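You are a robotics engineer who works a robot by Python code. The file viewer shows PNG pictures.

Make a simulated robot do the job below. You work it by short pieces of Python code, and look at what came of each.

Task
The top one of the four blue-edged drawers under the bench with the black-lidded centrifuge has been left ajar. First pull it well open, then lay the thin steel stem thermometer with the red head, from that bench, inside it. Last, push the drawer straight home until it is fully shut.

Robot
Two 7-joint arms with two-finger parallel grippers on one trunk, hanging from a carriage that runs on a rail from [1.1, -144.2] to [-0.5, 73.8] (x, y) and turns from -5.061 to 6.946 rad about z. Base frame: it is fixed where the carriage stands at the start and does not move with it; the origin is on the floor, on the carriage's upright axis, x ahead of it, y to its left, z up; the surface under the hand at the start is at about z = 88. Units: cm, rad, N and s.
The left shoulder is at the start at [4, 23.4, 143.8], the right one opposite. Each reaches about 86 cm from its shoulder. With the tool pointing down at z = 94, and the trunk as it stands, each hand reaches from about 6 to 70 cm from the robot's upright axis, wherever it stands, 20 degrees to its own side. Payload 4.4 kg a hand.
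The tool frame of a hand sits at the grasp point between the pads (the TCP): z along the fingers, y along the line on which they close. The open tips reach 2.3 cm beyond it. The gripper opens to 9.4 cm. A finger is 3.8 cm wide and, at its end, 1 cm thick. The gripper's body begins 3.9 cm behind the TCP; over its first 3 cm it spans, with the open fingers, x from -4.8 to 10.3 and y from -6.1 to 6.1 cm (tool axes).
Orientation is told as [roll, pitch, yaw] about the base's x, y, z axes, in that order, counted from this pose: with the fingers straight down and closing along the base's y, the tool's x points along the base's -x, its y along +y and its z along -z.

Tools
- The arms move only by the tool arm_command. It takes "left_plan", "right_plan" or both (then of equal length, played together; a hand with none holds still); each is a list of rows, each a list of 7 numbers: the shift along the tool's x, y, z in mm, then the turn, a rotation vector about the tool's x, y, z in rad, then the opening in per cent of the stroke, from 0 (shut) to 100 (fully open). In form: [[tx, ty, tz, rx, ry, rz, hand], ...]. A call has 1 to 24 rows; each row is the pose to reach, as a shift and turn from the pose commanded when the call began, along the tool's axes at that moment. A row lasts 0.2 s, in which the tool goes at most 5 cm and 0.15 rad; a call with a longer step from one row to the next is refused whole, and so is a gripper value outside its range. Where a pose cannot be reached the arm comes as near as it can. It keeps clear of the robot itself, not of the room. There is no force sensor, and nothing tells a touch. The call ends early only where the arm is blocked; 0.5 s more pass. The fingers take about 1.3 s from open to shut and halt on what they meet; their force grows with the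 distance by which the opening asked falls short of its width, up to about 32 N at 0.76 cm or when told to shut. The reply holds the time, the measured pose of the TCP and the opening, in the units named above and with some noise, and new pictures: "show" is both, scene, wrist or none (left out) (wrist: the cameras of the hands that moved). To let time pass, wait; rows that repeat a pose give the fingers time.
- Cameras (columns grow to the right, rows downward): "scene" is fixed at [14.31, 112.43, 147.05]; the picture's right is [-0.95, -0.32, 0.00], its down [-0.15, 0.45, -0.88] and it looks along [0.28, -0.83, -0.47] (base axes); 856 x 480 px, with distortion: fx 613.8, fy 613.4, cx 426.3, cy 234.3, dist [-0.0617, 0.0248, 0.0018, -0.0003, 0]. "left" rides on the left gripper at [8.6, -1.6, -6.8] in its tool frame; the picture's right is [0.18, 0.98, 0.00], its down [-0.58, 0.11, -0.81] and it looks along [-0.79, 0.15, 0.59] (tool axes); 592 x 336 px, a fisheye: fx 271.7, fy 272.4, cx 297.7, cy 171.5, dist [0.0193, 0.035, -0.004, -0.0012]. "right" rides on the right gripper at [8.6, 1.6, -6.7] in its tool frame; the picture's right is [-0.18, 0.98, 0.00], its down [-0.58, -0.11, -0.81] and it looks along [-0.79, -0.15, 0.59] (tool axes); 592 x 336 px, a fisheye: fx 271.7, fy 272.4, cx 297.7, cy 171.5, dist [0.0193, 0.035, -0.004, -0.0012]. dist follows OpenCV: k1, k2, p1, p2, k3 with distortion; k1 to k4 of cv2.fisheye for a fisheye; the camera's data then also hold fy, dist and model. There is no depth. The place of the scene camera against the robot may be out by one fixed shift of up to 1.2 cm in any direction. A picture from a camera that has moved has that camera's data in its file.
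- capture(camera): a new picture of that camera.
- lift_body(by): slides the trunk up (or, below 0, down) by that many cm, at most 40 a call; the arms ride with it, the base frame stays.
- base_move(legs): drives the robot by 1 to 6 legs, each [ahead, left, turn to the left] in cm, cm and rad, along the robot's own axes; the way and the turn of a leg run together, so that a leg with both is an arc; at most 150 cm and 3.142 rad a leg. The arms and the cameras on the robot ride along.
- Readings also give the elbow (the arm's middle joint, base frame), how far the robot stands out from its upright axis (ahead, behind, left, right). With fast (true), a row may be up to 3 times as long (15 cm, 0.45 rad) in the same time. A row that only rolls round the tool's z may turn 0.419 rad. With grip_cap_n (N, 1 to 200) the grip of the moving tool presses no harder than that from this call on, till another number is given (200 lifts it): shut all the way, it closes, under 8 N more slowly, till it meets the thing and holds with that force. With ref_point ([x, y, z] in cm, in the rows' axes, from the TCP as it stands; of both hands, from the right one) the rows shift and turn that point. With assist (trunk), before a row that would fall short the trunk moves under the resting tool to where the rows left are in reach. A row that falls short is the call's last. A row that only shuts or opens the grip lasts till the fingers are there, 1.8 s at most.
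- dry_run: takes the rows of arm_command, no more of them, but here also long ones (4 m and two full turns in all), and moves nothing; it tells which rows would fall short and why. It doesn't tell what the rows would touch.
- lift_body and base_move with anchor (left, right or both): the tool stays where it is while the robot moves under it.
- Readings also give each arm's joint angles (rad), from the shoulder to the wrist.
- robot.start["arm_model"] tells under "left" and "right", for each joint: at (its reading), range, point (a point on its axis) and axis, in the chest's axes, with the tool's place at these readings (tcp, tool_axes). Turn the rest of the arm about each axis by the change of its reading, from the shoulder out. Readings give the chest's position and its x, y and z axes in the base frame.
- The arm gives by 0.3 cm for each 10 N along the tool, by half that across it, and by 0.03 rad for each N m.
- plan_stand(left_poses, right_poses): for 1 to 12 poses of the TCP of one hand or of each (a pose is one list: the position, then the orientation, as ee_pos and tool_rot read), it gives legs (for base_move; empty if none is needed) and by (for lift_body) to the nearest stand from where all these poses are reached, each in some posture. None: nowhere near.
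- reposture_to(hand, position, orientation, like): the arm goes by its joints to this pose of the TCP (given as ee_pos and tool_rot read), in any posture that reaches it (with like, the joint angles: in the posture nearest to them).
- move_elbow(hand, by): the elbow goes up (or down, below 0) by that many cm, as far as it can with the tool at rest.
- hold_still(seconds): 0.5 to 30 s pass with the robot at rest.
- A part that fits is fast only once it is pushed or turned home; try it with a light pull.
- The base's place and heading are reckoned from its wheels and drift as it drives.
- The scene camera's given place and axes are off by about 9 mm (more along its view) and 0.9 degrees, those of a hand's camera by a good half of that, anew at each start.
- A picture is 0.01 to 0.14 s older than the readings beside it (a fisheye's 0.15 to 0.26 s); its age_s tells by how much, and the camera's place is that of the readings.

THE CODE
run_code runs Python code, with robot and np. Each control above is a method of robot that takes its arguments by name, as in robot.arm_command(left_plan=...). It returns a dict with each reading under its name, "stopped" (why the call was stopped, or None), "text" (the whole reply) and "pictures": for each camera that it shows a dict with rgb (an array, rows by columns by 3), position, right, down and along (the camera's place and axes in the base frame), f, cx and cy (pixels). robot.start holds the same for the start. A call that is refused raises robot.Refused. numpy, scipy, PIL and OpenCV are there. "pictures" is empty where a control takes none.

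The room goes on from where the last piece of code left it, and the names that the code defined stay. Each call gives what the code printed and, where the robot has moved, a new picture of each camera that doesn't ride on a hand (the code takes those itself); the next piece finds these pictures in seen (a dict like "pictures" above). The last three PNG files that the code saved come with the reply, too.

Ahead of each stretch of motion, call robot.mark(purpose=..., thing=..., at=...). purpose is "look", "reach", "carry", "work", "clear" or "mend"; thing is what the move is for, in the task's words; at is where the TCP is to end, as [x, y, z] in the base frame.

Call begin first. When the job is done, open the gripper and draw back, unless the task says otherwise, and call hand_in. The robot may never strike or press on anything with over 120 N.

Request:
begin()

```text
The code runs in /workdir/runs/start0.
time: 0.0
left_ee_pos: [29.97, 41.68, 116.6]
left_tool_rot: [0.0, 0.001, 0.0]
left_finger_gap: 9.42
left_joint angles: [0.185, 1.639, -0.621, 2.335, 1.307, -1.213, 0.787]
left_elbow: [6.27, 61.0, 144.87]
right_ee_pos: [59.78, 4.02, 110.86]
right_tool_rot: [-0.001, 0.0, -0.001]
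right_finger_gap: 9.38
right_joint angles: [1.37, 0.016, -1.752, 1.004, -1.644, 1.309, -2.126]
right_elbow: [40.48, -20.87, 135.85]
trunk travel left (down, up): [-57.5, 19.5]
robot x, y, heading: [0.09, -0.36, 0.003]
stands out: [65.1, 9.4, 68.2, 29.5]
chest position: [-0.0, -0.13, 143.82]
chest axes: [[1.0, 0.0, 0.0], [0.0, 1.0, 0.0], [0.0, 0.0, 1.0]]
at 0 s; pictures: scene
```

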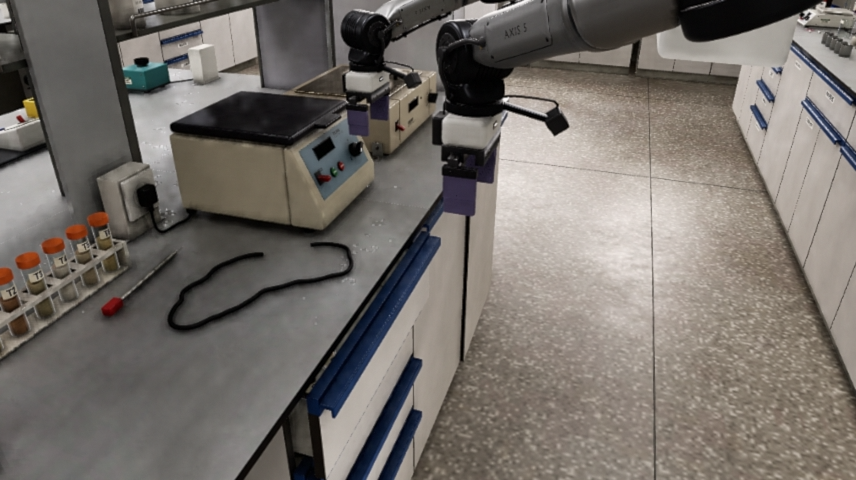

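```python
import numpy as np, cv2
from PIL import Image
print(robot.start.keys())
print(robot.start['arm_model'])
pics={}
for c in ['scene','left','right']:
    r=robot.capture(camera=c)
    p=r['pictures'][c]
    pics[c]=p
    print(c,{k:v for k,v in p.items() if k!='rgb'})
    im=Image.fromarray(p['rgb'])
    im.resize((im.width*2,im.height*2),Image.LANCZOS).save(f'{c}0.png')
print(r['text'])
```

```text
dict_keys(['stopped', 'text', 'time', 'left_ee_pos', 'left_tool_rot', 'left_finger_gap', 'left_joint angles', 'left_elbow', 'right_ee_pos', 'right_tool_rot', 'right_finger_gap', 'right_joint angles', 'right_elbow', 'trunk travel left (down, up)', 'robot x, y, heading', 'stands out', 'chest position', 'chest axes', 'pictures', 'arm_model'])
{'left': {'at': [0.18466, 1.63817, -0.62116, 2.33595, 1.30655, -1.213, 0.78697], 'range': [[-1.15192, 2.96706], [-0.40143, 2.56563], [-2.56563, 2.56563], [0.03491, 2.51327], [-2.86234, 2.86234], [-2.00713, 2.00713], [-3.00197, 3.00197]], 'point': [[4.0, 16.14, 0.0], [4.0, 23.43, 0.0], [3.86, 34.64, 0.75], [6.37, 60.92, 1.16], [15.2, 56.35, -3.24], [29.86, 41.69, -10.99], [29.86, 41.69, -16.49]], 'axis': [[0.0, -1.0, 0.0], [0.983, 0.0, 0.1836], [0.0124, -0.9977, -0.0662], [-0.4231, 0.0548, -0.9044], [-0.6621, 0.6627, 0.3499], [-0.7076, -0.7066, -0.0006], [-0.0007, -0.0002, 1.0]], 'slides': [False, False, False, False, False, False, False], 'tcp': [29.87, 41.69, -27.19], 'tool_axes': [[-1.0, -0.0008, -0.0007], [-0.0008, 1.0, 0.0002], [0.0007, 0.0002, -1.0]]}, 'right': {'at': [1.37008, 0.01571, -1.75266, 1.00374, -1.64445, 1.30847, -2.12564], 'range': [[-1.15192, 2.96706], [-0.40143, 2.56563], [-2.56563, 2.56563], [0.03491, 2.51327], [-2.86234, 2.86234], [-2.00713, 2.00713], [-3.00197, 3.00197]], 'point': [[4.0, -16.14, 0.0], [4.0, -23.44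, 0.0], [15.01, -23.61, -2.24], [40.63, -20.95, -8.03], [48.55, -14.09, -10.95], [59.81, 4.08, -16.69], [59.81, 4.08, -22.19]], 'axis': [[0.0, -1.0, 0.0], [-0.1993, 0.0, -0.9799], [0.9798, -0.0157, -0.1993], [0.1988, 0.1809, 0.9632], [0.5087, 0.821, -0.2592], [-0.85, 0.5267, 0.0001], [-0.0001, 0.0001, -1.0]], 'slides': [False, False, False, False, False, False, False], 'tcp': [59.8, 4.08, -32.89], 'tool_axes': [[-1.0, 0.0, 0.0001], [0.0, 1.0, 0.0001], [-0.0001, 0.0001, -1.0]]}}
scene {'position': array([ 14.31, 112.43, 147.05]), 'right': array([-0.9468, -0.3218,  0.    ]), 'down': array([-0.1524,  0.4483, -0.8808]), 'along': array([ 0.2834, -0.834 , -0.4735]), 'f': 613.8, 'cx': 426.3, 'cy': 234.3, 'fy': 613.4, 'dist': array([-0.0617,  0.0248,  0.0018, -0.0003,  0.    ]), 'model': 'radial', 'age_s': 0.103}
left {'position': array([ 21.32,  40.06, 123.34]), 'right': array([-1.857e-01,  9.826e-01,  1.000e-04]), 'down': array([0.5794, 0.1094, 0.8076]), 'along': array([ 0.7936,  0.1501, -0.5897]), 'f': 271.7, 'cx': 297.7, 'cy': 171.5, 'fy': 272.4, 'dist': array([ 0.0193,  0.035 , -0.004 , -0.0012]), 'model': 'fisheye', 'age_s': 0.235}
right {'position': array([ 51.11,   5.49, 117.59]), 'right': array([1.846e-01, 9.828e-01, 2.000e-04]), 'down': array([ 0.5821, -0.1095,  0.8057]), 'along': array([ 0.7919, -0.1486, -0.5923]), 'f': 271.7, 'cx': 297.7, 'cy': 171.5, 'fy': 272.4, 'dist': array([ 0.0193,  0.035 , -0.004 , -0.0012]), 'model': 'fisheye', 'age_s': 0.246}
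taken
at 0 s; pictures: scene0.png, left0.png, right0.png
```

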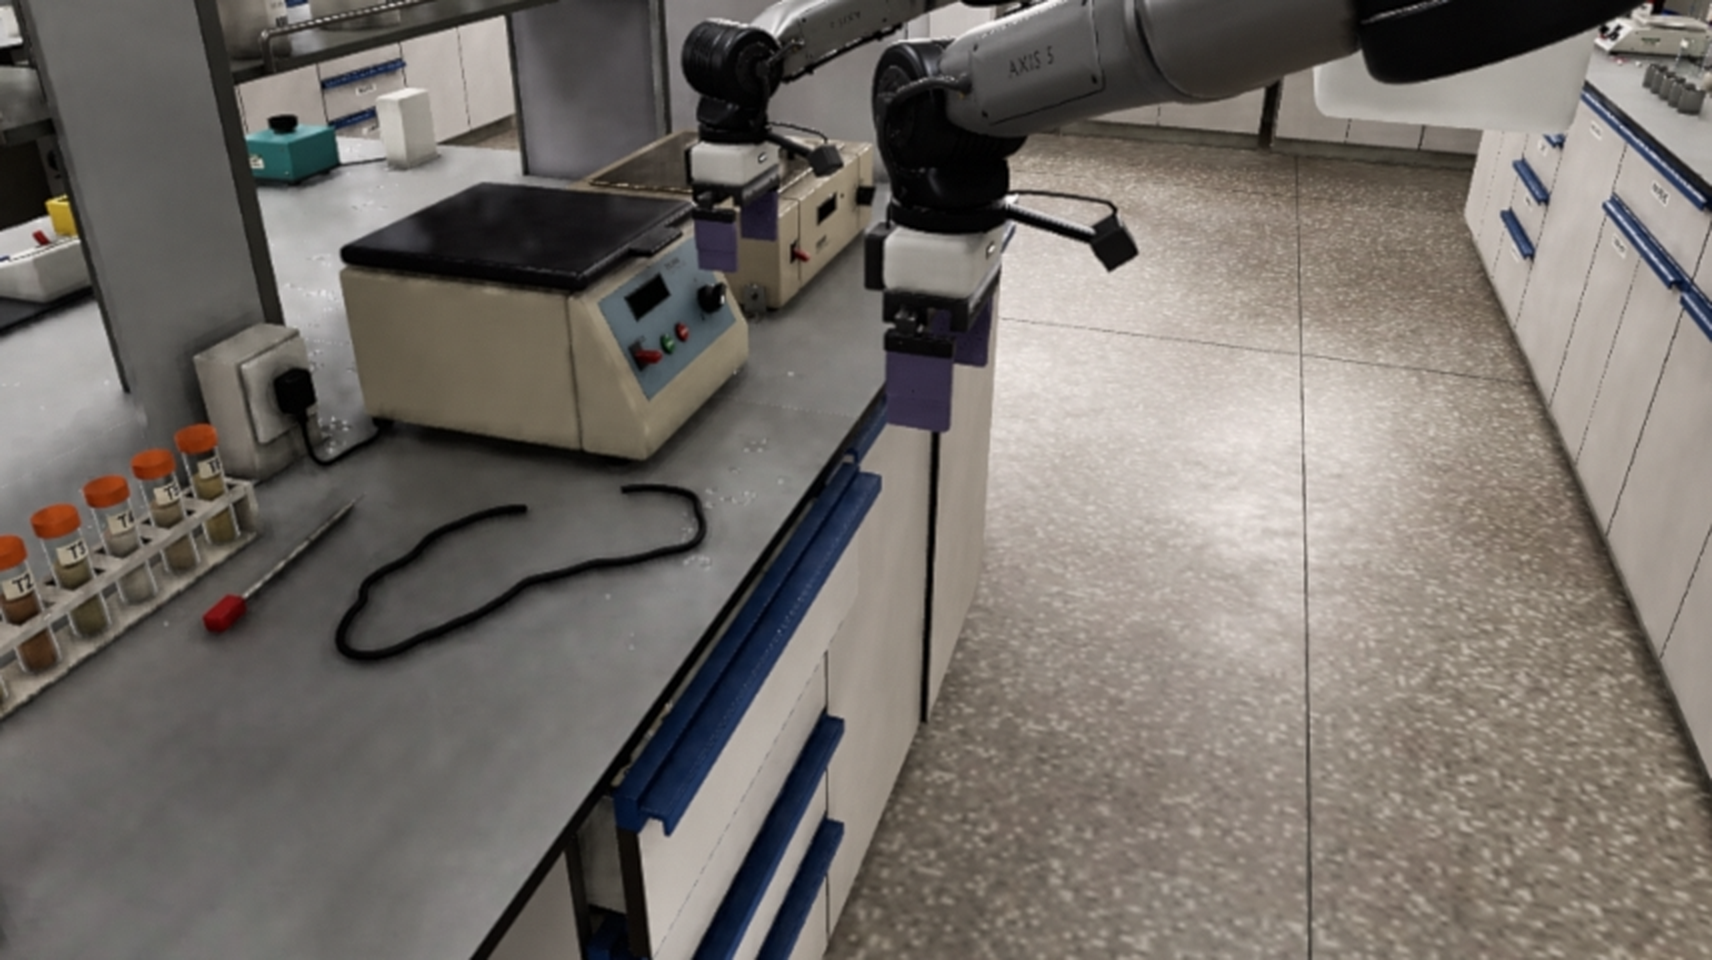

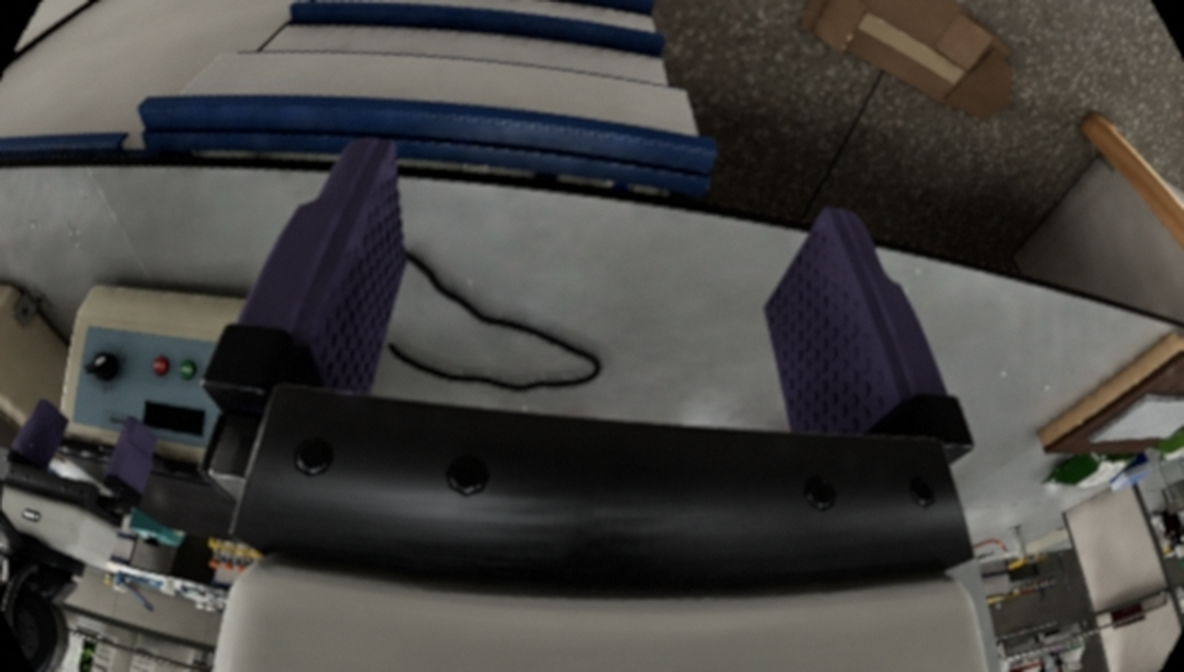

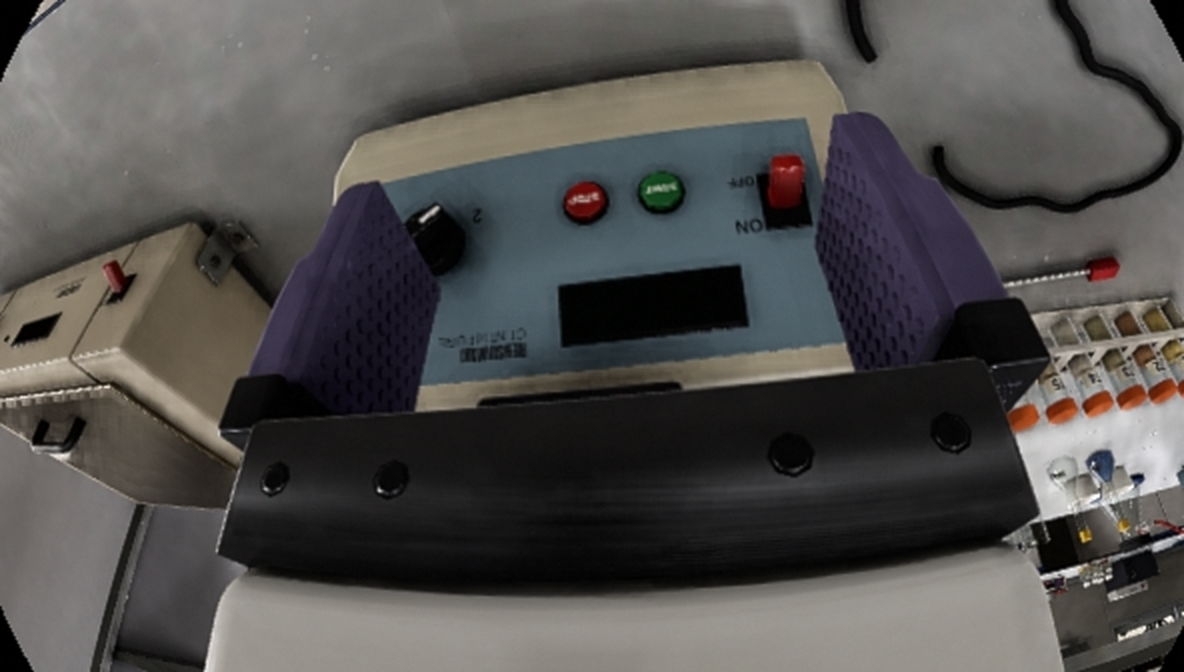

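```python
from scipy.spatial.transform import Rotation as Rot
def K(p): return np.array([[p['f'],0,p['cx']],[0,p['fy'],p['cy']],[0,0,1.]])
def Rc(p):
    M=np.array([p['right'],p['down'],p['along']]).T
    u,s,vt=np.linalg.svd(M); return u@vt
def ray(p,uv):
    a=np.array(uv,float).reshape(1,1,2)
    if p['model']=='fisheye': n=cv2.fisheye.undistortPoints(a,K(p),np.array(p['dist']).reshape(4,1))
    else: n=cv2.undistortPoints(a,K(p),np.array(p['dist']))
    d=Rc(p)@np.array([n[0,0,0],n[0,0,1],1.]); return np.array(p['position'],float),d/np.linalg.norm(d)
def proj(p,X):
    X=np.array(X,float).reshape(-1,3); c=(X-p['position'])@Rc(p)
    if p['model']=='fisheye':
        r=np.hypot(c[:,0],c[:,1]); th=np.arctan2(r,c[:,2]); k=p['dist']
        td=th*(1+k[0]*th**2+k[1]*th**4+k[2]*th**6+k[3]*th**8)
        return np.c_[p['cx']+p['f']*td*c[:,0]/r,p['cy']+p['fy']*td*c[:,1]/r]
    return cv2.projectPoints(c,np.zeros(3),np.zeros(3),K(p),np.array(p['dist']))[0].reshape(-1,2)
def onplane(p,uv,ax,val):
    o,d=ray(p,uv); return o+d*(val-o[ax])/d[ax]
def tri(*obs):
    A=np.zeros((3,3));b=np.zeros(3);rs=[]
    for p,uv in obs:
        o,d=ray(p,uv);M=np.eye(3)-np.outer(d,d);A+=M;b+=M@o;rs.append((o,M))
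    X=np.linalg.solve(A,b); return X,[round(np.linalg.norm(M@(X-o)),2) for o,M in rs]
def crop(p,box,s,name,gain=1.0,grid=20):
    x0,y0,x1,y1=box
    a=p['rgb'][y0:y1,x0:x1]
    a=(255*np.clip(a/255.,0,1)**(1/gain)).astype(np.uint8)
    a=cv2.resize(a,None,fx=s,fy=s,interpolation=cv2.INTER_CUBIC)
    if grid:
      for x in range((x0//grid+1)*grid,x1,grid):
        X=int((x-x0+.5)*s); cv2.line(a,(X,0),(X,10),(255,255,0),1); cv2.putText(a,str(x),(X-12,24),0,.4,(255,255,0),1)
      for y in range((y0//grid+1)*grid,y1,grid):
        Y=int((y-y0+.5)*s); cv2.line(a,(0,Y),(10,Y),(255,255,0),1); cv2.putText(a,str(y),(12,Y+4),0,.4,(255,255,0),1)
    Image.fromarray(a).save(name)
np.set_printoptions(precision=2,suppress=True)
S=pics['scene'];L=pics['left'];R_=pics['right']
crop(S,(260,330,400,480),7,'a.png',1.6)
crop(S,(380,190,480,290),9,'b.png',1.6)
crop(S,(80,220,200,340),8,'c.png',1.3)
```

```text
at 0 s; pictures: a.png, b.png, c.png
```

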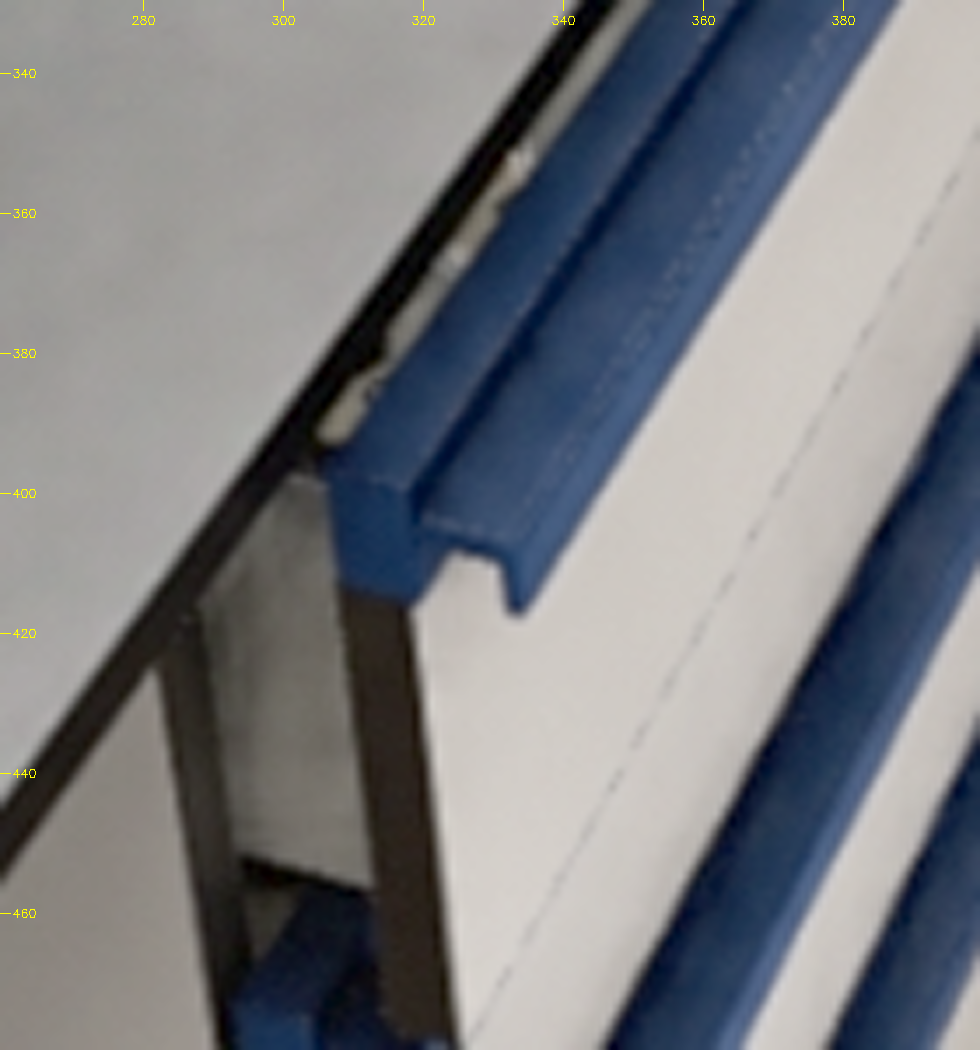

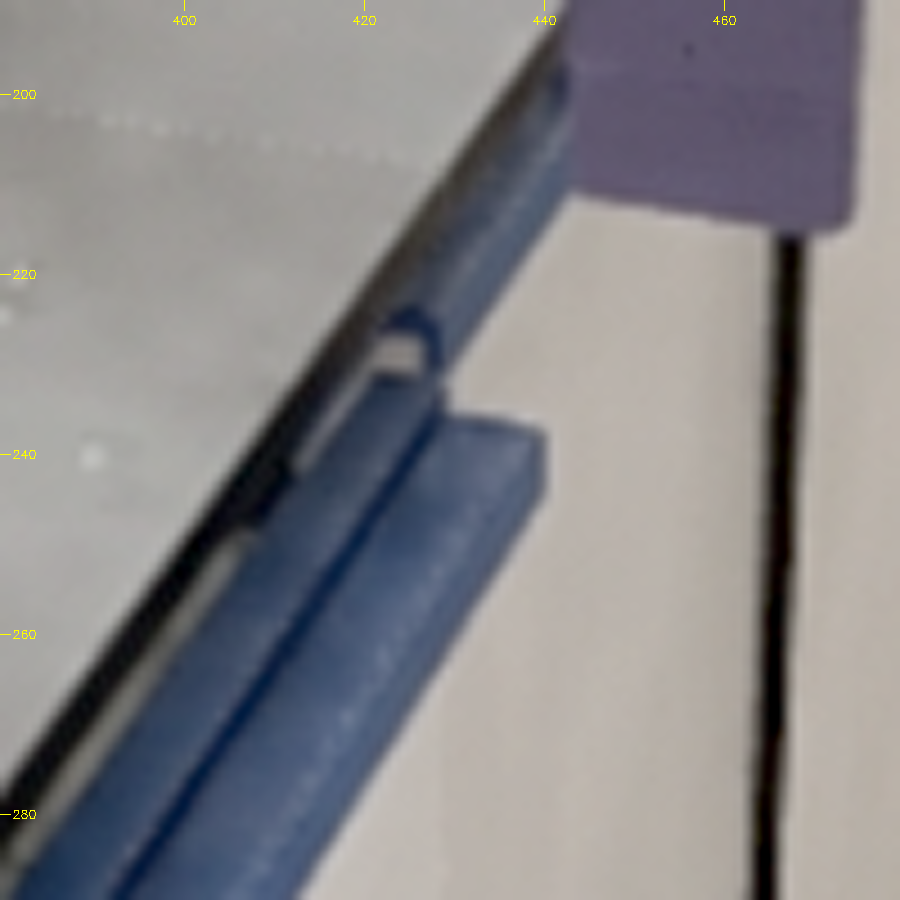

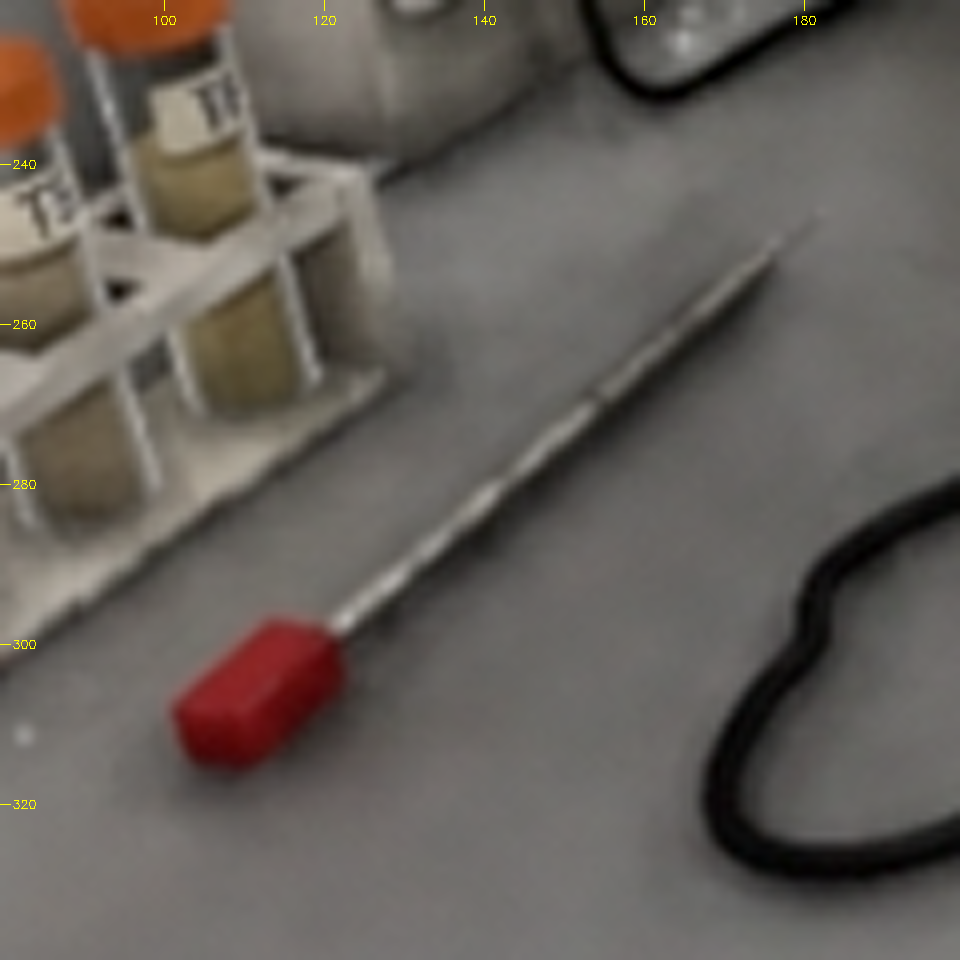

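```python
crop(L,(280,20,400,130),8,'a.png',1.8)
crop(L,(40,20,160,110),8,'b.png',1.8)
crop(R_,(440,0,592,200),5,'c.png',1.3)
```

```text
at 0 s; pictures: a.png, b.png, c.png
```

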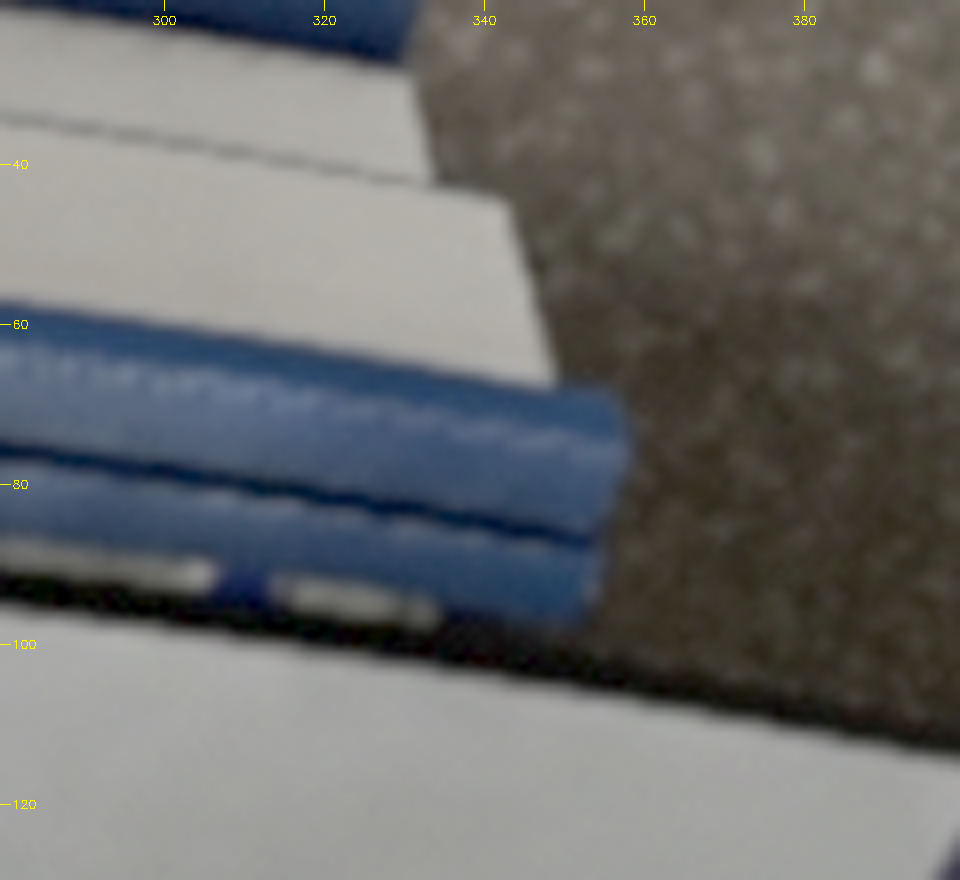

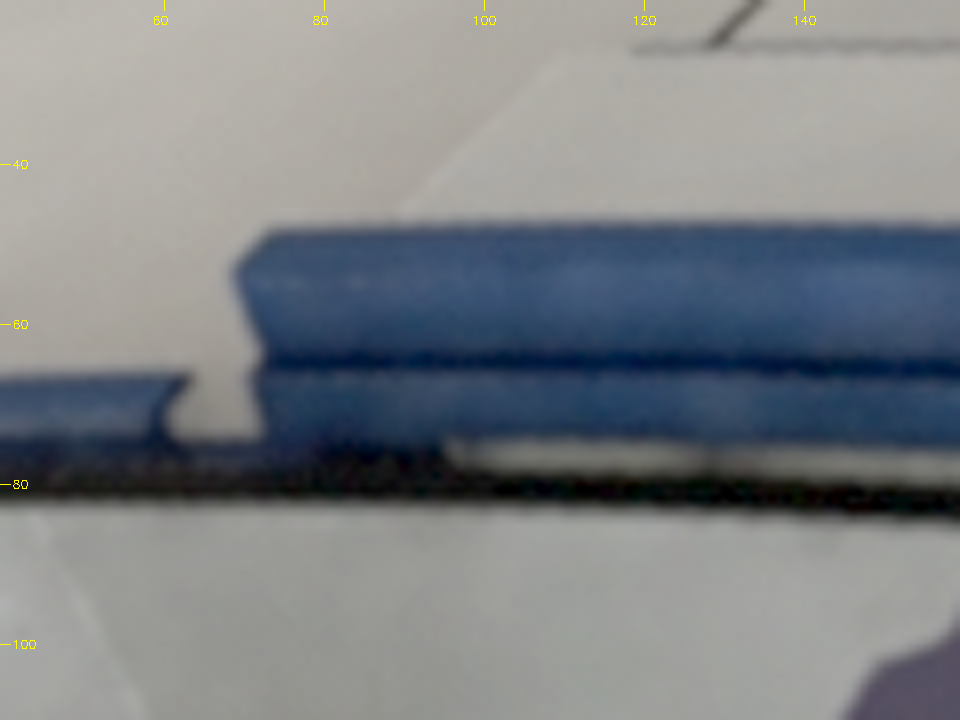

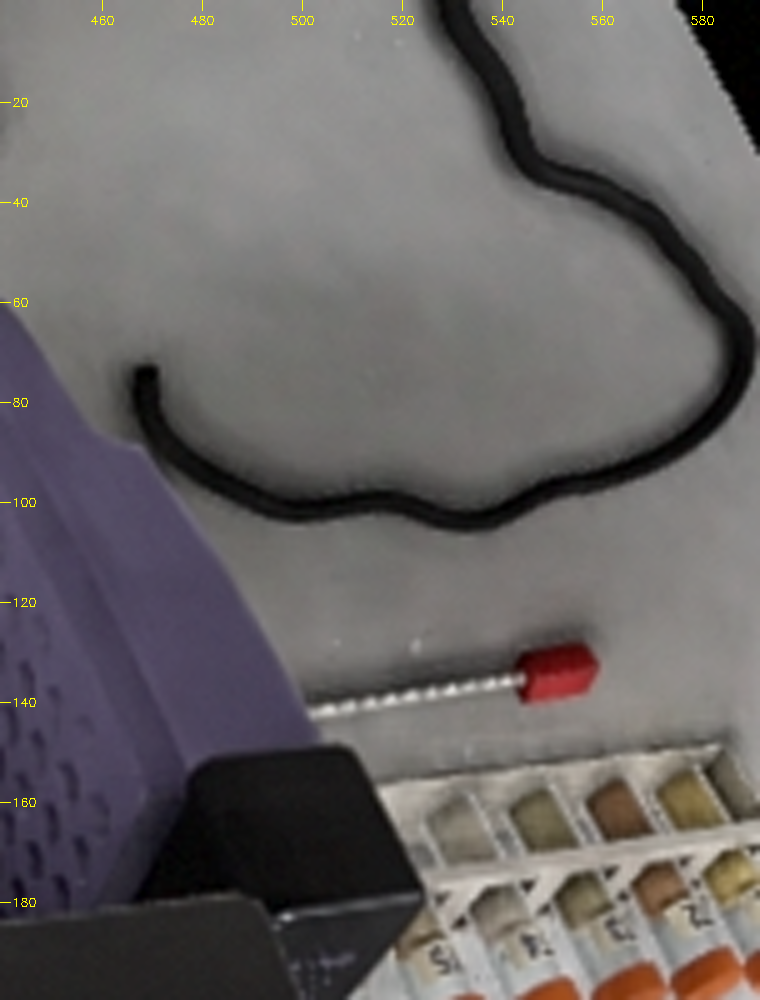

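```python
print('handle front top corner, +y end',tri((S,(333.5,408)),(L,(358.5,75))))
print('handle front bottom corner, +y end',tri((S,(334,417.5)),(L,(356,68.5))))
print('front top back corner +y',tri((S,(306,397.5)),(L,(352.5,97.5))))
print('front top front corner +y',tri((S,(318.5,398.5)),(L,(355,87.5))))
print('panel bottom +y',tri((S,(324.5,478)),(L,(343,45))))
print('handle front top corner -y',tri((S,(440,238)),(L,(69,53.5))))
print('handle front bottom corner -y',tri((S,(440,244)),(L,(73,48.5))))
print('front top front corner -y',tri((S,(429,231.5)),(L,(70.5,66))))
print('head',tri((S,(112,306)),(R_,(551,134))))
print('stem at head',tri((S,(121,298)),(R_,(544,135.5))))
print('cable end',tri((S,(263,254.5)),(R_,(468.5,73)),(L,(195.5,172))))
print('cable end2',tri((S,(311,244.5)),(R_,(436,30))))
print('cable end LR',tri((R_,(468.5,73)),(L,(195.5,172))))
for uv in [(182,246),(176,251),(121,298),(106,312)]: print(uv,onplane(S,uv,2,88.7))
for uv in [(236,480),(280,418),(338,333),(380,276),(440,195)]: print('edgeS',uv,onplane(S,uv,2,88))
for uv in [(60,82.5),(160,84.5),(280,95.5),(340,103.5),(400,115),(560,156)]: print('edgeL',uv,onplane(L,uv,2,88))
for uv in [(128,266),(80,302),(0,360)]: print('rack',uv,onplane(S,uv,2,88))
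```

```text
handle front top corner, +y end (array([46.51, 55.46, 83.62]), [np.float64(1.27), np.float64(1.27)])
handle front bottom corner, +y end (array([46.56, 55.32, 81.59]), [np.float64(1.36), np.float64(1.36)])
front top back corner +y (array([50.86, 55.68, 84.48]), [np.float64(1.15), np.float64(1.15)])
front top front corner +y (array([48.78, 55.4 , 84.54]), [np.float64(1.36), np.float64(1.36)])
panel bottom +y (array([49.12, 55.39, 67.89]), [np.float64(1.51), np.float64(1.51)])
handle front top corner -y (array([49.17, -2.32, 80.78]), [np.float64(1.17), np.float64(1.17)])
handle front bottom corner -y (array([48.99, -2.16, 79.33]), [np.float64(1.27), np.float64(1.27)])
front top front corner -y (array([51.75, -2.42, 81.77]), [np.float64(1.3), np.float64(1.3)])
head (array([89.22, 51.08, 88.34]), [np.float64(1.27), np.float64(1.27)])
stem at head (array([89.24, 48.93, 88.55]), [np.float64(1.27), np.float64(1.27)])
cable end (array([74.84, 26.24, 87.38]), [np.float64(1.89), np.float64(1.53), np.float64(0.75)])
cable end2 (array([67.88, 20.34, 87.69]), [np.float64(1.71), np.float64(1.71)])
cable end LR (array([72.93, 25.8 , 87.97]), [np.float64(0.35), np.float64(0.35)])
(182, 246) [92.96 29.55 88.7 ]
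(176, 251) [92.79 31.57 88.7 ]
(121, 298) [91.13 48.01 88.7 ]
(106, 312) [90.5  52.12 88.7 ]
edgeS (236, 480) [51.21 73.24 88.  ]
edgeS (280, 418) [51.45 62.76 88.  ]
edgeS (338, 333) [52.24 43.8  88.  ]
edgeS (380, 276) [52.45 26.16 88.  ]
edgeS (440, 195) [ 52.83 -10.75  88.  ]
edgeL (60, 82.5) [49.58  0.44 88.  ]
edgeL (160, 84.5) [49.1  22.02 88.  ]
edgeL (280, 95.5) [48.87 42.34 88.  ]
edgeL (340, 103.5) [48.6  52.44 88.  ]
edgeL (400, 115) [48.58 63.94 88.  ]
edgeL (560, 156) [ 48.32 118.9   88.  ]
rack (128, 266) [98.66 38.25 88.  ]
rack (80, 302) [97.94 50.57 88.  ]
rack (0, 360) [97.44 66.56 88.  ]
at 0 s; pictures: none, as the robot has not moved
```

```python
crop(S,(425,120,515,225),9,'a.png',1.6,10)
crop(S,(335,70,405,145),12,'b.png',1.6,10)
T0=np.diag([-1.,1,-1])
def toolR(rot): return Rot.from_euler('xyz',rot).as_matrix()@T0
st=robot.start
for h in ['left','right']:
    P=np.array(st[h+'_ee_pos']);Rm=toolR(st[h+'_tool_rot'])
    for y in (5.7,4.7,-4.7,-5.7):
        print(h,y,proj(S,[P+Rm@np.array([x,y,2.3]) for x in (-1.9,1.9)]).round(1).tolist(), proj(pics[h],[P+Rm@np.array([x,y,2.3]) for x in (-1.9,1.9)]).round(1).tolist())
crop(L,(150,55,450,225),4,'c.png',1.8,20)
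```

```text
left 5.7 [[461.7, 209.8], [492.1, 214.2]] [[390.3, 164.6], [423.8, 116.4]]
left 4.7 [[463.9, 206.4], [494.0, 210.8]] [[374.5, 162.4], [406.0, 112.4]]
left -4.7 [[482.5, 178.1], [510.0, 181.7]] [[199.9, 141.5], [193.1, 80.2]]
left -5.7 [[484.3, 175.4], [511.5, 178.9]] [[181.4, 139.5], [170.4, 78.5]]
right 5.7 [[364.7, 133.4], [383.1, 135.5]] [[416.3, 140.6], [427.9, 79.8]]
right 4.7 [[366.8, 131.8], [385.1, 133.8]] [[397.9, 142.5], [405.4, 81.4]]
right -4.7 [[385.3, 117.7], [402.5, 119.5]] [[223.0, 163.4], [192.0, 113.0]]
right -5.7 [[387.1, 116.3], [404.2, 118.1]] [[207.1, 165.5], [174.0, 117.0]]
at 0 s; pictures: a.png, b.png, c.png
```

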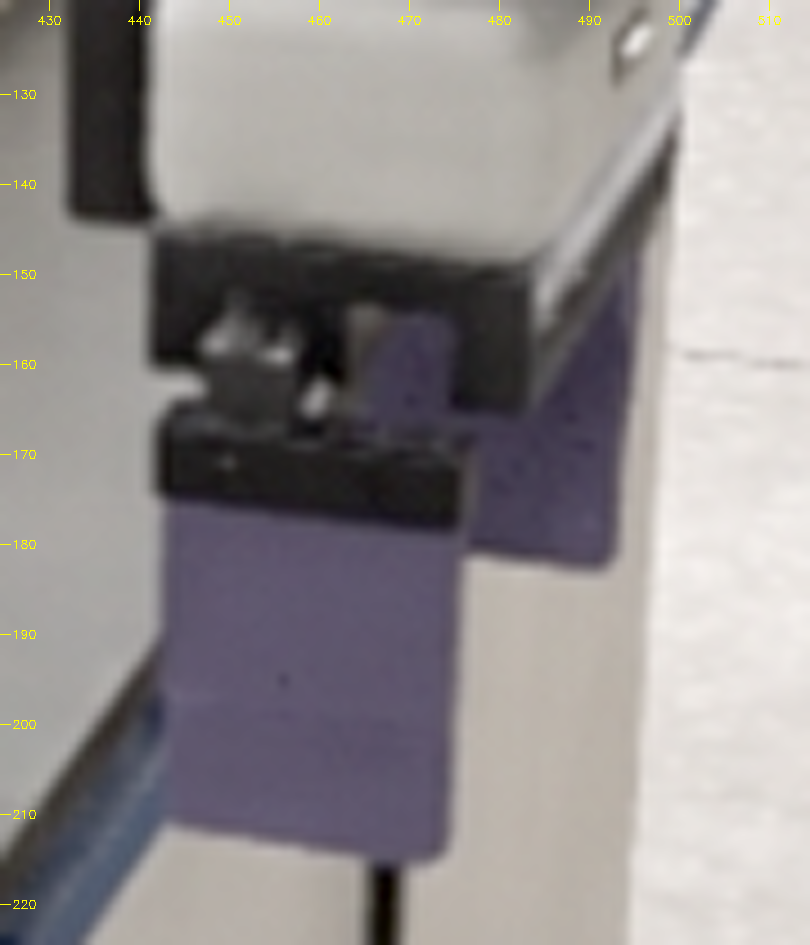

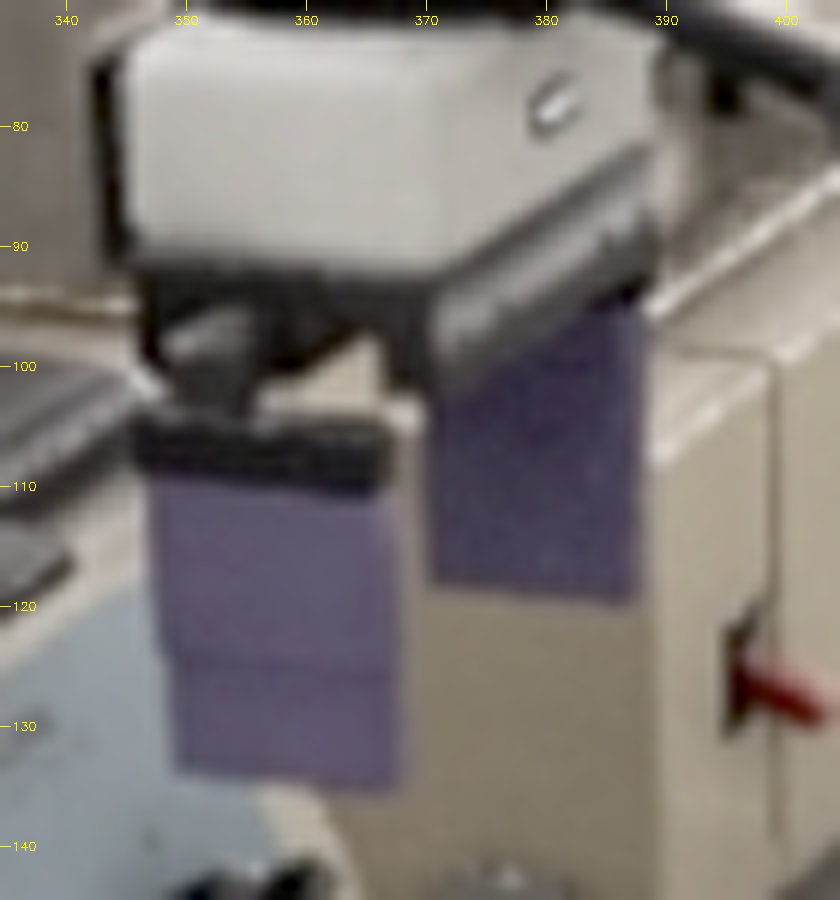

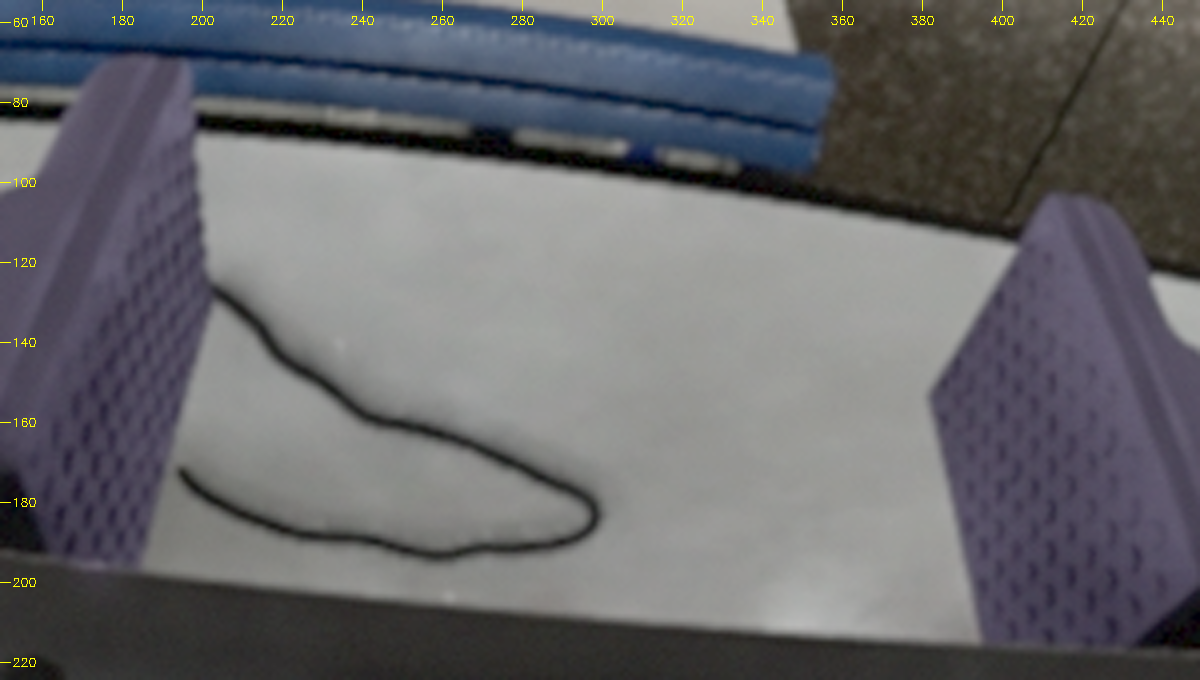

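```python
crop(R_,(150,45,450,215),4,'a.png',1.8,20)
crop(S,(290,130,380,215),10,'b.png',1.3,10)
crop(L,(0,120,140,250),7,'c.png',1.5,10)
```

```text
at 0 s; pictures: a.png, b.png, c.png
```

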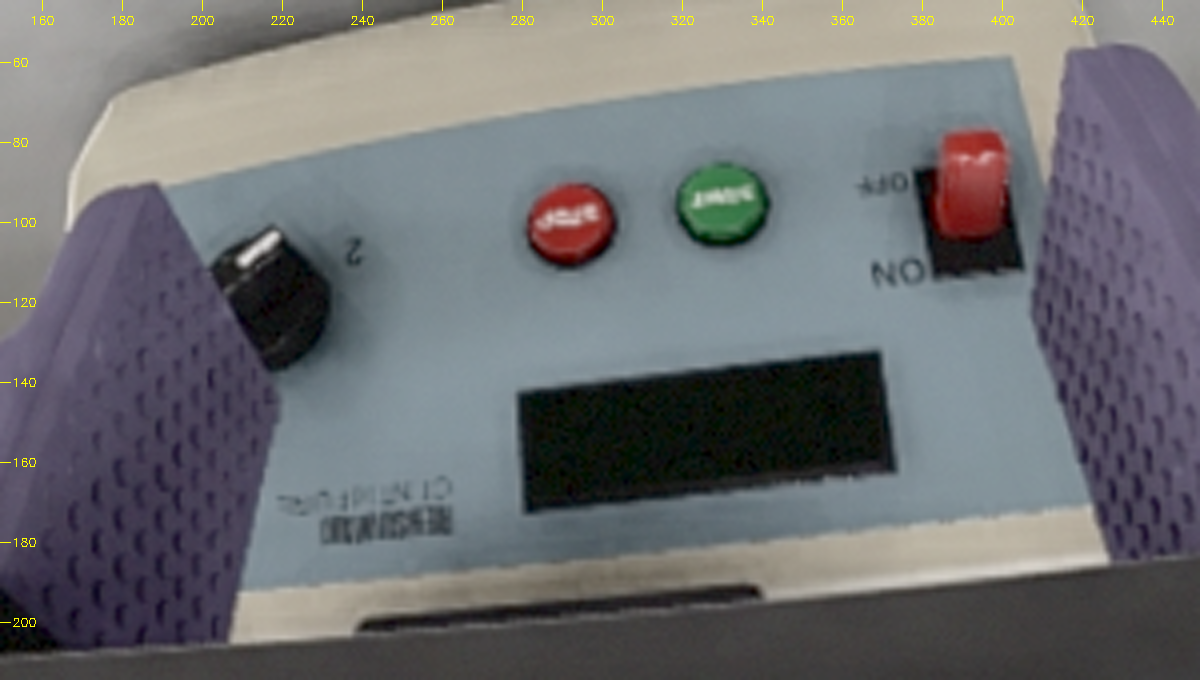

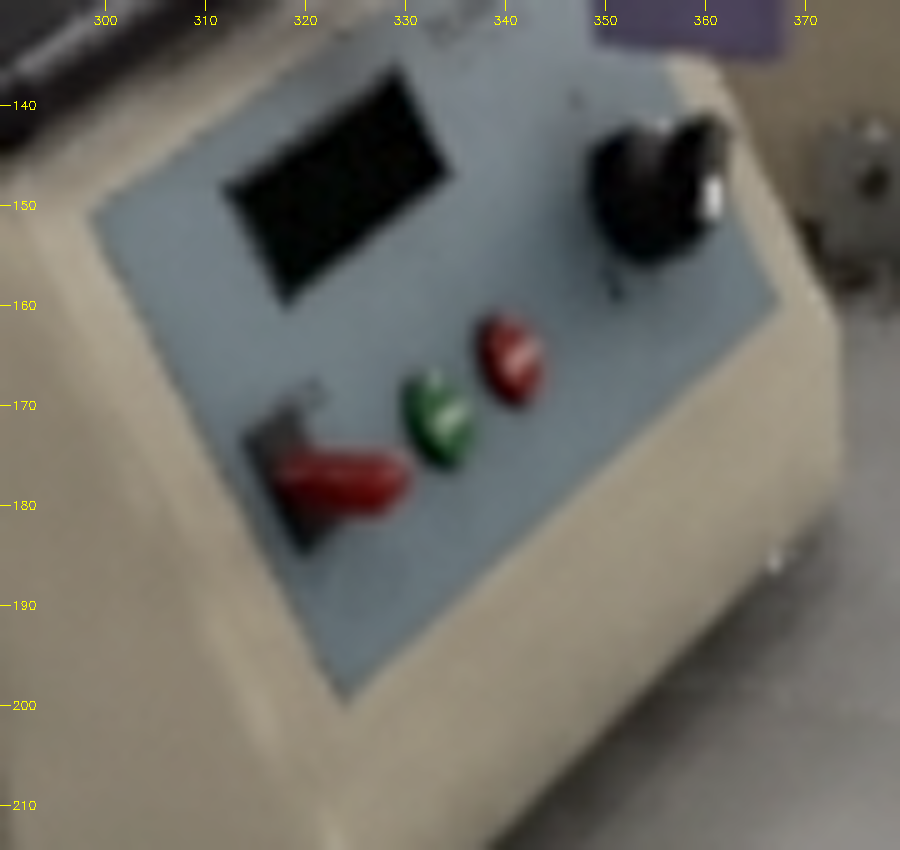

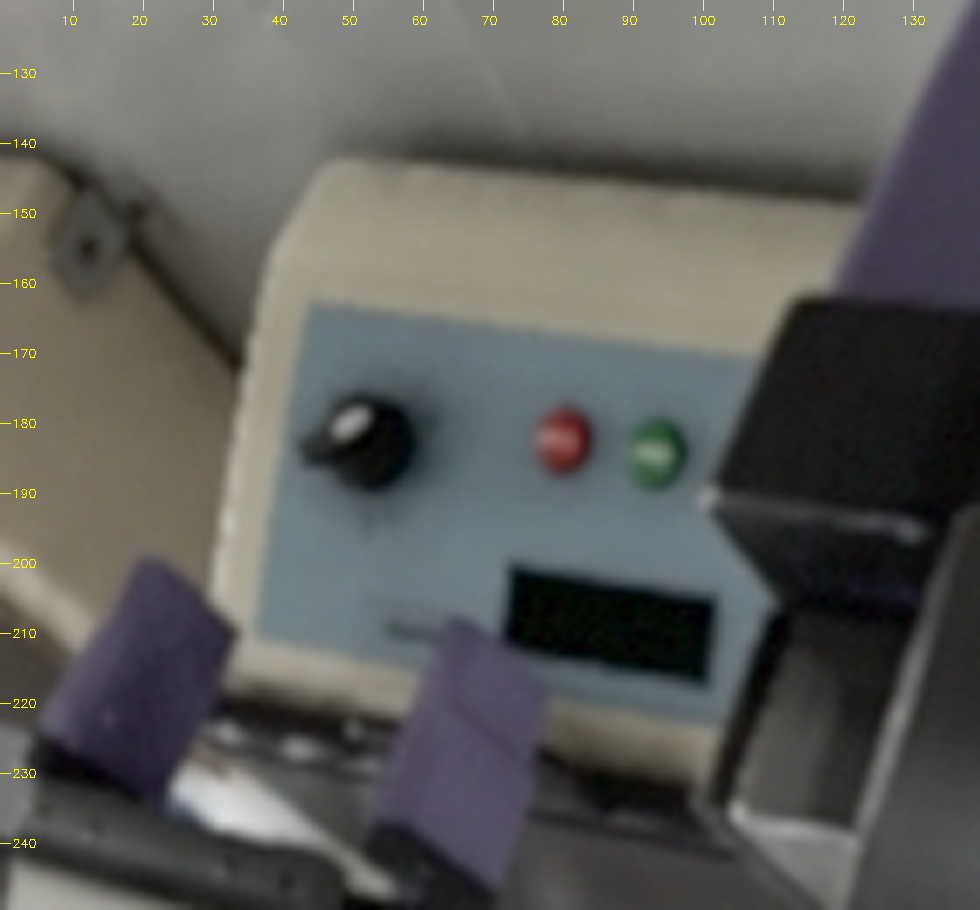

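```python
from scipy.optimize import least_squares
def adj(p,x):
    q=dict(p);R0=Rc(p);R1=R0@Rot.from_rotvec(x[3:6]).as_matrix()
    q['position']=np.array(p['position'])+R0@x[:3];q['right'],q['down'],q['along']=R1.T
    return q
views={'S':(S,0),'L':(L,1),'R':(R_,2)}
def fp(h,x,y,z=2.3,st=robot.start):
    return np.array(st[h+'_ee_pos'])+toolR(st[h+'_tool_rot'])@np.array([x,y,z])
known=[('S',('left',-1.9,5.7),(443,211),1),('S',('left',1.9,5.7),(474.3,215.7),1),('S',('left',1.9,-4.7),(492.3,183.3),1),
('S',('right',-1.9,5.7),(349,134),1),('S',('right',1.9,5.7),(367.5,136),1),('S',('right',-1.9,-4.7),(370.5,118),1),('S',('right',1.9,-4.7),(387.5,120),1),
('L',('left',-1.9,4.7),(382,154),2),('L',('left',1.9,4.7),(412,102),2),('L',('left',-1.9,-4.7),(203,131),3),('L',('left',1.9,-4.7),(196,68.5),2),
('R',('right',-1.9,4.7),(407.5,123),2),('R',('right',1.9,4.7),(416.5,56.5),2),('R',('right',-1.9,-4.7),(219.5,146),2),('R',('right',1.9,-4.7),(189,90),2),
('L',('right',1.9,-4.7),(22,199),1.5),('L',('right',-1.9,-4.7),(33.5,209.5),1.5),('L',('right',1.9,5.7),(66.5,207.5),2),('L',('right',-1.9,5.7),(78,218),2)]
pts={'h1':[('S',(333.5,408)),('L',(358.5,75))],'h1b':[('S',(334,417.5)),('L',(356,68.5))],'fb':[('S',(306,397.5)),('L',(352.5,97.5))],
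'ff':[('S',(318.5,398.5)),('L',(355,87.5))],'pb':[('S',(324.5,478)),('L',(343,45))],'h2':[('S',(440,238)),('L',(69,53.5))],'h2b':[('S',(440,244)),('L',(73,48.5))],
'ff2':[('S',(429,231.5)),('L',(70.5,66))],'head':[('S',(112,306)),('R',(551,134))],'stem0':[('S',(121,298)),('R',(544,135.5))],
'cab':[('S',(263,254.5)),('R',(468.5,73)),('L',(194.5,172))],'cab2':[('S',(311,244.5)),('R',(436,30))],
'red':[('S',(341.5,165)),('R',(291.5,98.5)),('L',(79.5,182.5))],'green':[('S',(334.3,171)),('R',(330,94)),('L',(93,184.3))],
'd1':[('S',(335,147)),('R',(279,142.5)),('L',(72.5,200.3))],'d2':[('S',(318,160.3)),('R',(369.5,132)),('L',(102,205.3))],'d3':[('S',(311.3,148.3)),('R',(373.5,162.5)),('L',(100.5,217.3))],'d4':[('S',(329.5,135.7)),('R',(280.5,173))],
'p1':[('S',(324,200)),('R',(402.5,58.5))],'p2':[('S',(367.5,159.5)),('L',(43.5,162.5))]}
edgeS=[(236,480),(280,418),(338,333),(380,276),(440,195)]
edgeL=[(60,82.5),(160,84.5),(280,95.5),(340,103.5),(400,115),(560,156)]
names=list(pts)
X0=np.array([tri(*[(views[v][0],uv) for v,uv in pts[n]])[0] for n in names])
def res(x):
    c={k:adj(p,x[6*i:6*i+6]) for k,(p,i) in views.items()}
    r=[x[0:3]/np.array([.8,.8,1.0]),x[3:6]/.01,x[6:9]/np.array([.3,.3,.45]),x[9:12]/.006,x[12:15]/np.array([.3,.3,.45]),x[15:18]/.006,x[18:20]/.15]
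    for v,(h,a,b),uv,s in known: r.append((proj(c[v],fp(h,a+x[18],b,2.3+x[19]))[0]-uv)/s)
    X=x[23:].reshape(-1,3)
    for n,Xi in zip(names,X):
        for v,uv in pts[n]: r.append((proj(c[v],Xi)[0]-uv)/1.)
    ex,es,ez=x[20:23]
    for v,E in(('S',edgeS),('L',edgeL)):
        for uv in E:
            q=onplane(c[v],uv,2,ez); r.append([(q[0]-ex-es*q[1])/.25])
    r.append([(ez-88)/.5])
    return np.concatenate([np.ravel(a) for a in r])
x0=np.r_[np.zeros(20),49,0,88,X0.ravel()]
o=least_squares(res,x0,loss='soft_l1',f_scale=2);x=o.x
np.set_printoptions(precision=3,suppress=True)
print(o.cost,x[:18].reshape(3,6),x[18:23]);print(o.fun[20:20+38].round(1))
for n,Xi in zip(names,x[23:].reshape(-1,3)):print(n,Xi)
cal={'scene':x[:6],'left':x[6:12],'right':x[12:18]}
Sa=adj(S,cal['scene']);La=adj(L,cal['left']);Ra=adj(R_,cal['right'])
zb=x[22]
for uv in [(182,246),(176,251),(121,298),(106,312)]: print(uv,onplane(Sa,uv,2,zb+.6))
for uv in [(128,266),(80,302),(0,360)]: print('rack',uv,onplane(Sa,uv,2,zb))
```

```text
18.574895213371466 [[ 0.941 -0.159 -0.172 -0.001  0.019 -0.002]
 [-0.139  0.257  0.239  0.001 -0.007  0.006]
 [-0.18   0.594  0.81  -0.007  0.002 -0.004]] [ 0.158  0.091 49.388 -0.003 88.029]
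[ 0.5  0.2 -0.6  0.   0.  -0.2  0.1 -0.3 -0.1 -0.2 -0.5 -0.  -0.3 -0.1
 -0.6  0.1  0.5 -0.2 -0.1  0.7  0.1  0.  -0.6  0.5 -0.4 -0.6  0.7  0.1
 -0.3 -0.4  0.   0.2  0.4  0.4  0.2  0.4 -0.1  0.5]
h1 [45.011 54.705 84.449]
h1b [45.084 54.592 82.441]
fb [49.219 54.868 85.339]
ff [47.246 54.61  85.398]
pb [47.598 54.707 68.861]
h2 [45.237  2.044 84.708]
h2b [45.191  1.909 83.125]
ff2 [47.516  2.119 85.737]
head [88.024 49.112 88.477]
stem0 [87.988 46.972 88.717]
cab [73.653 25.164 87.956]
cab2 [66.775 18.978 88.178]
red [67.333  1.739 98.156]
green [67.415  5.233 98.12 ]
d1 [ 69.401   0.25  101.462]
d2 [ 69.361   8.224 101.478]
d3 [ 70.64    8.206 103.804]
d4 [ 70.594   0.186 103.89 ]
p1 [66.344 12.693 95.006]
p2 [ 66.462 -10.054  95.162]
(182, 246) [89.624 28.499 88.629]
(176, 251) [89.476 30.51  88.629]
(121, 298) [88.067 46.894 88.629]
(106, 312) [87.5   50.987 88.629]
rack (128, 266) [95.172 37.276 88.029]
rack (80, 302) [94.626 49.506 88.029]
rack (0, 360) [94.336 65.381 88.029]
at 0 s; pictures: none, as the robot has not moved
```

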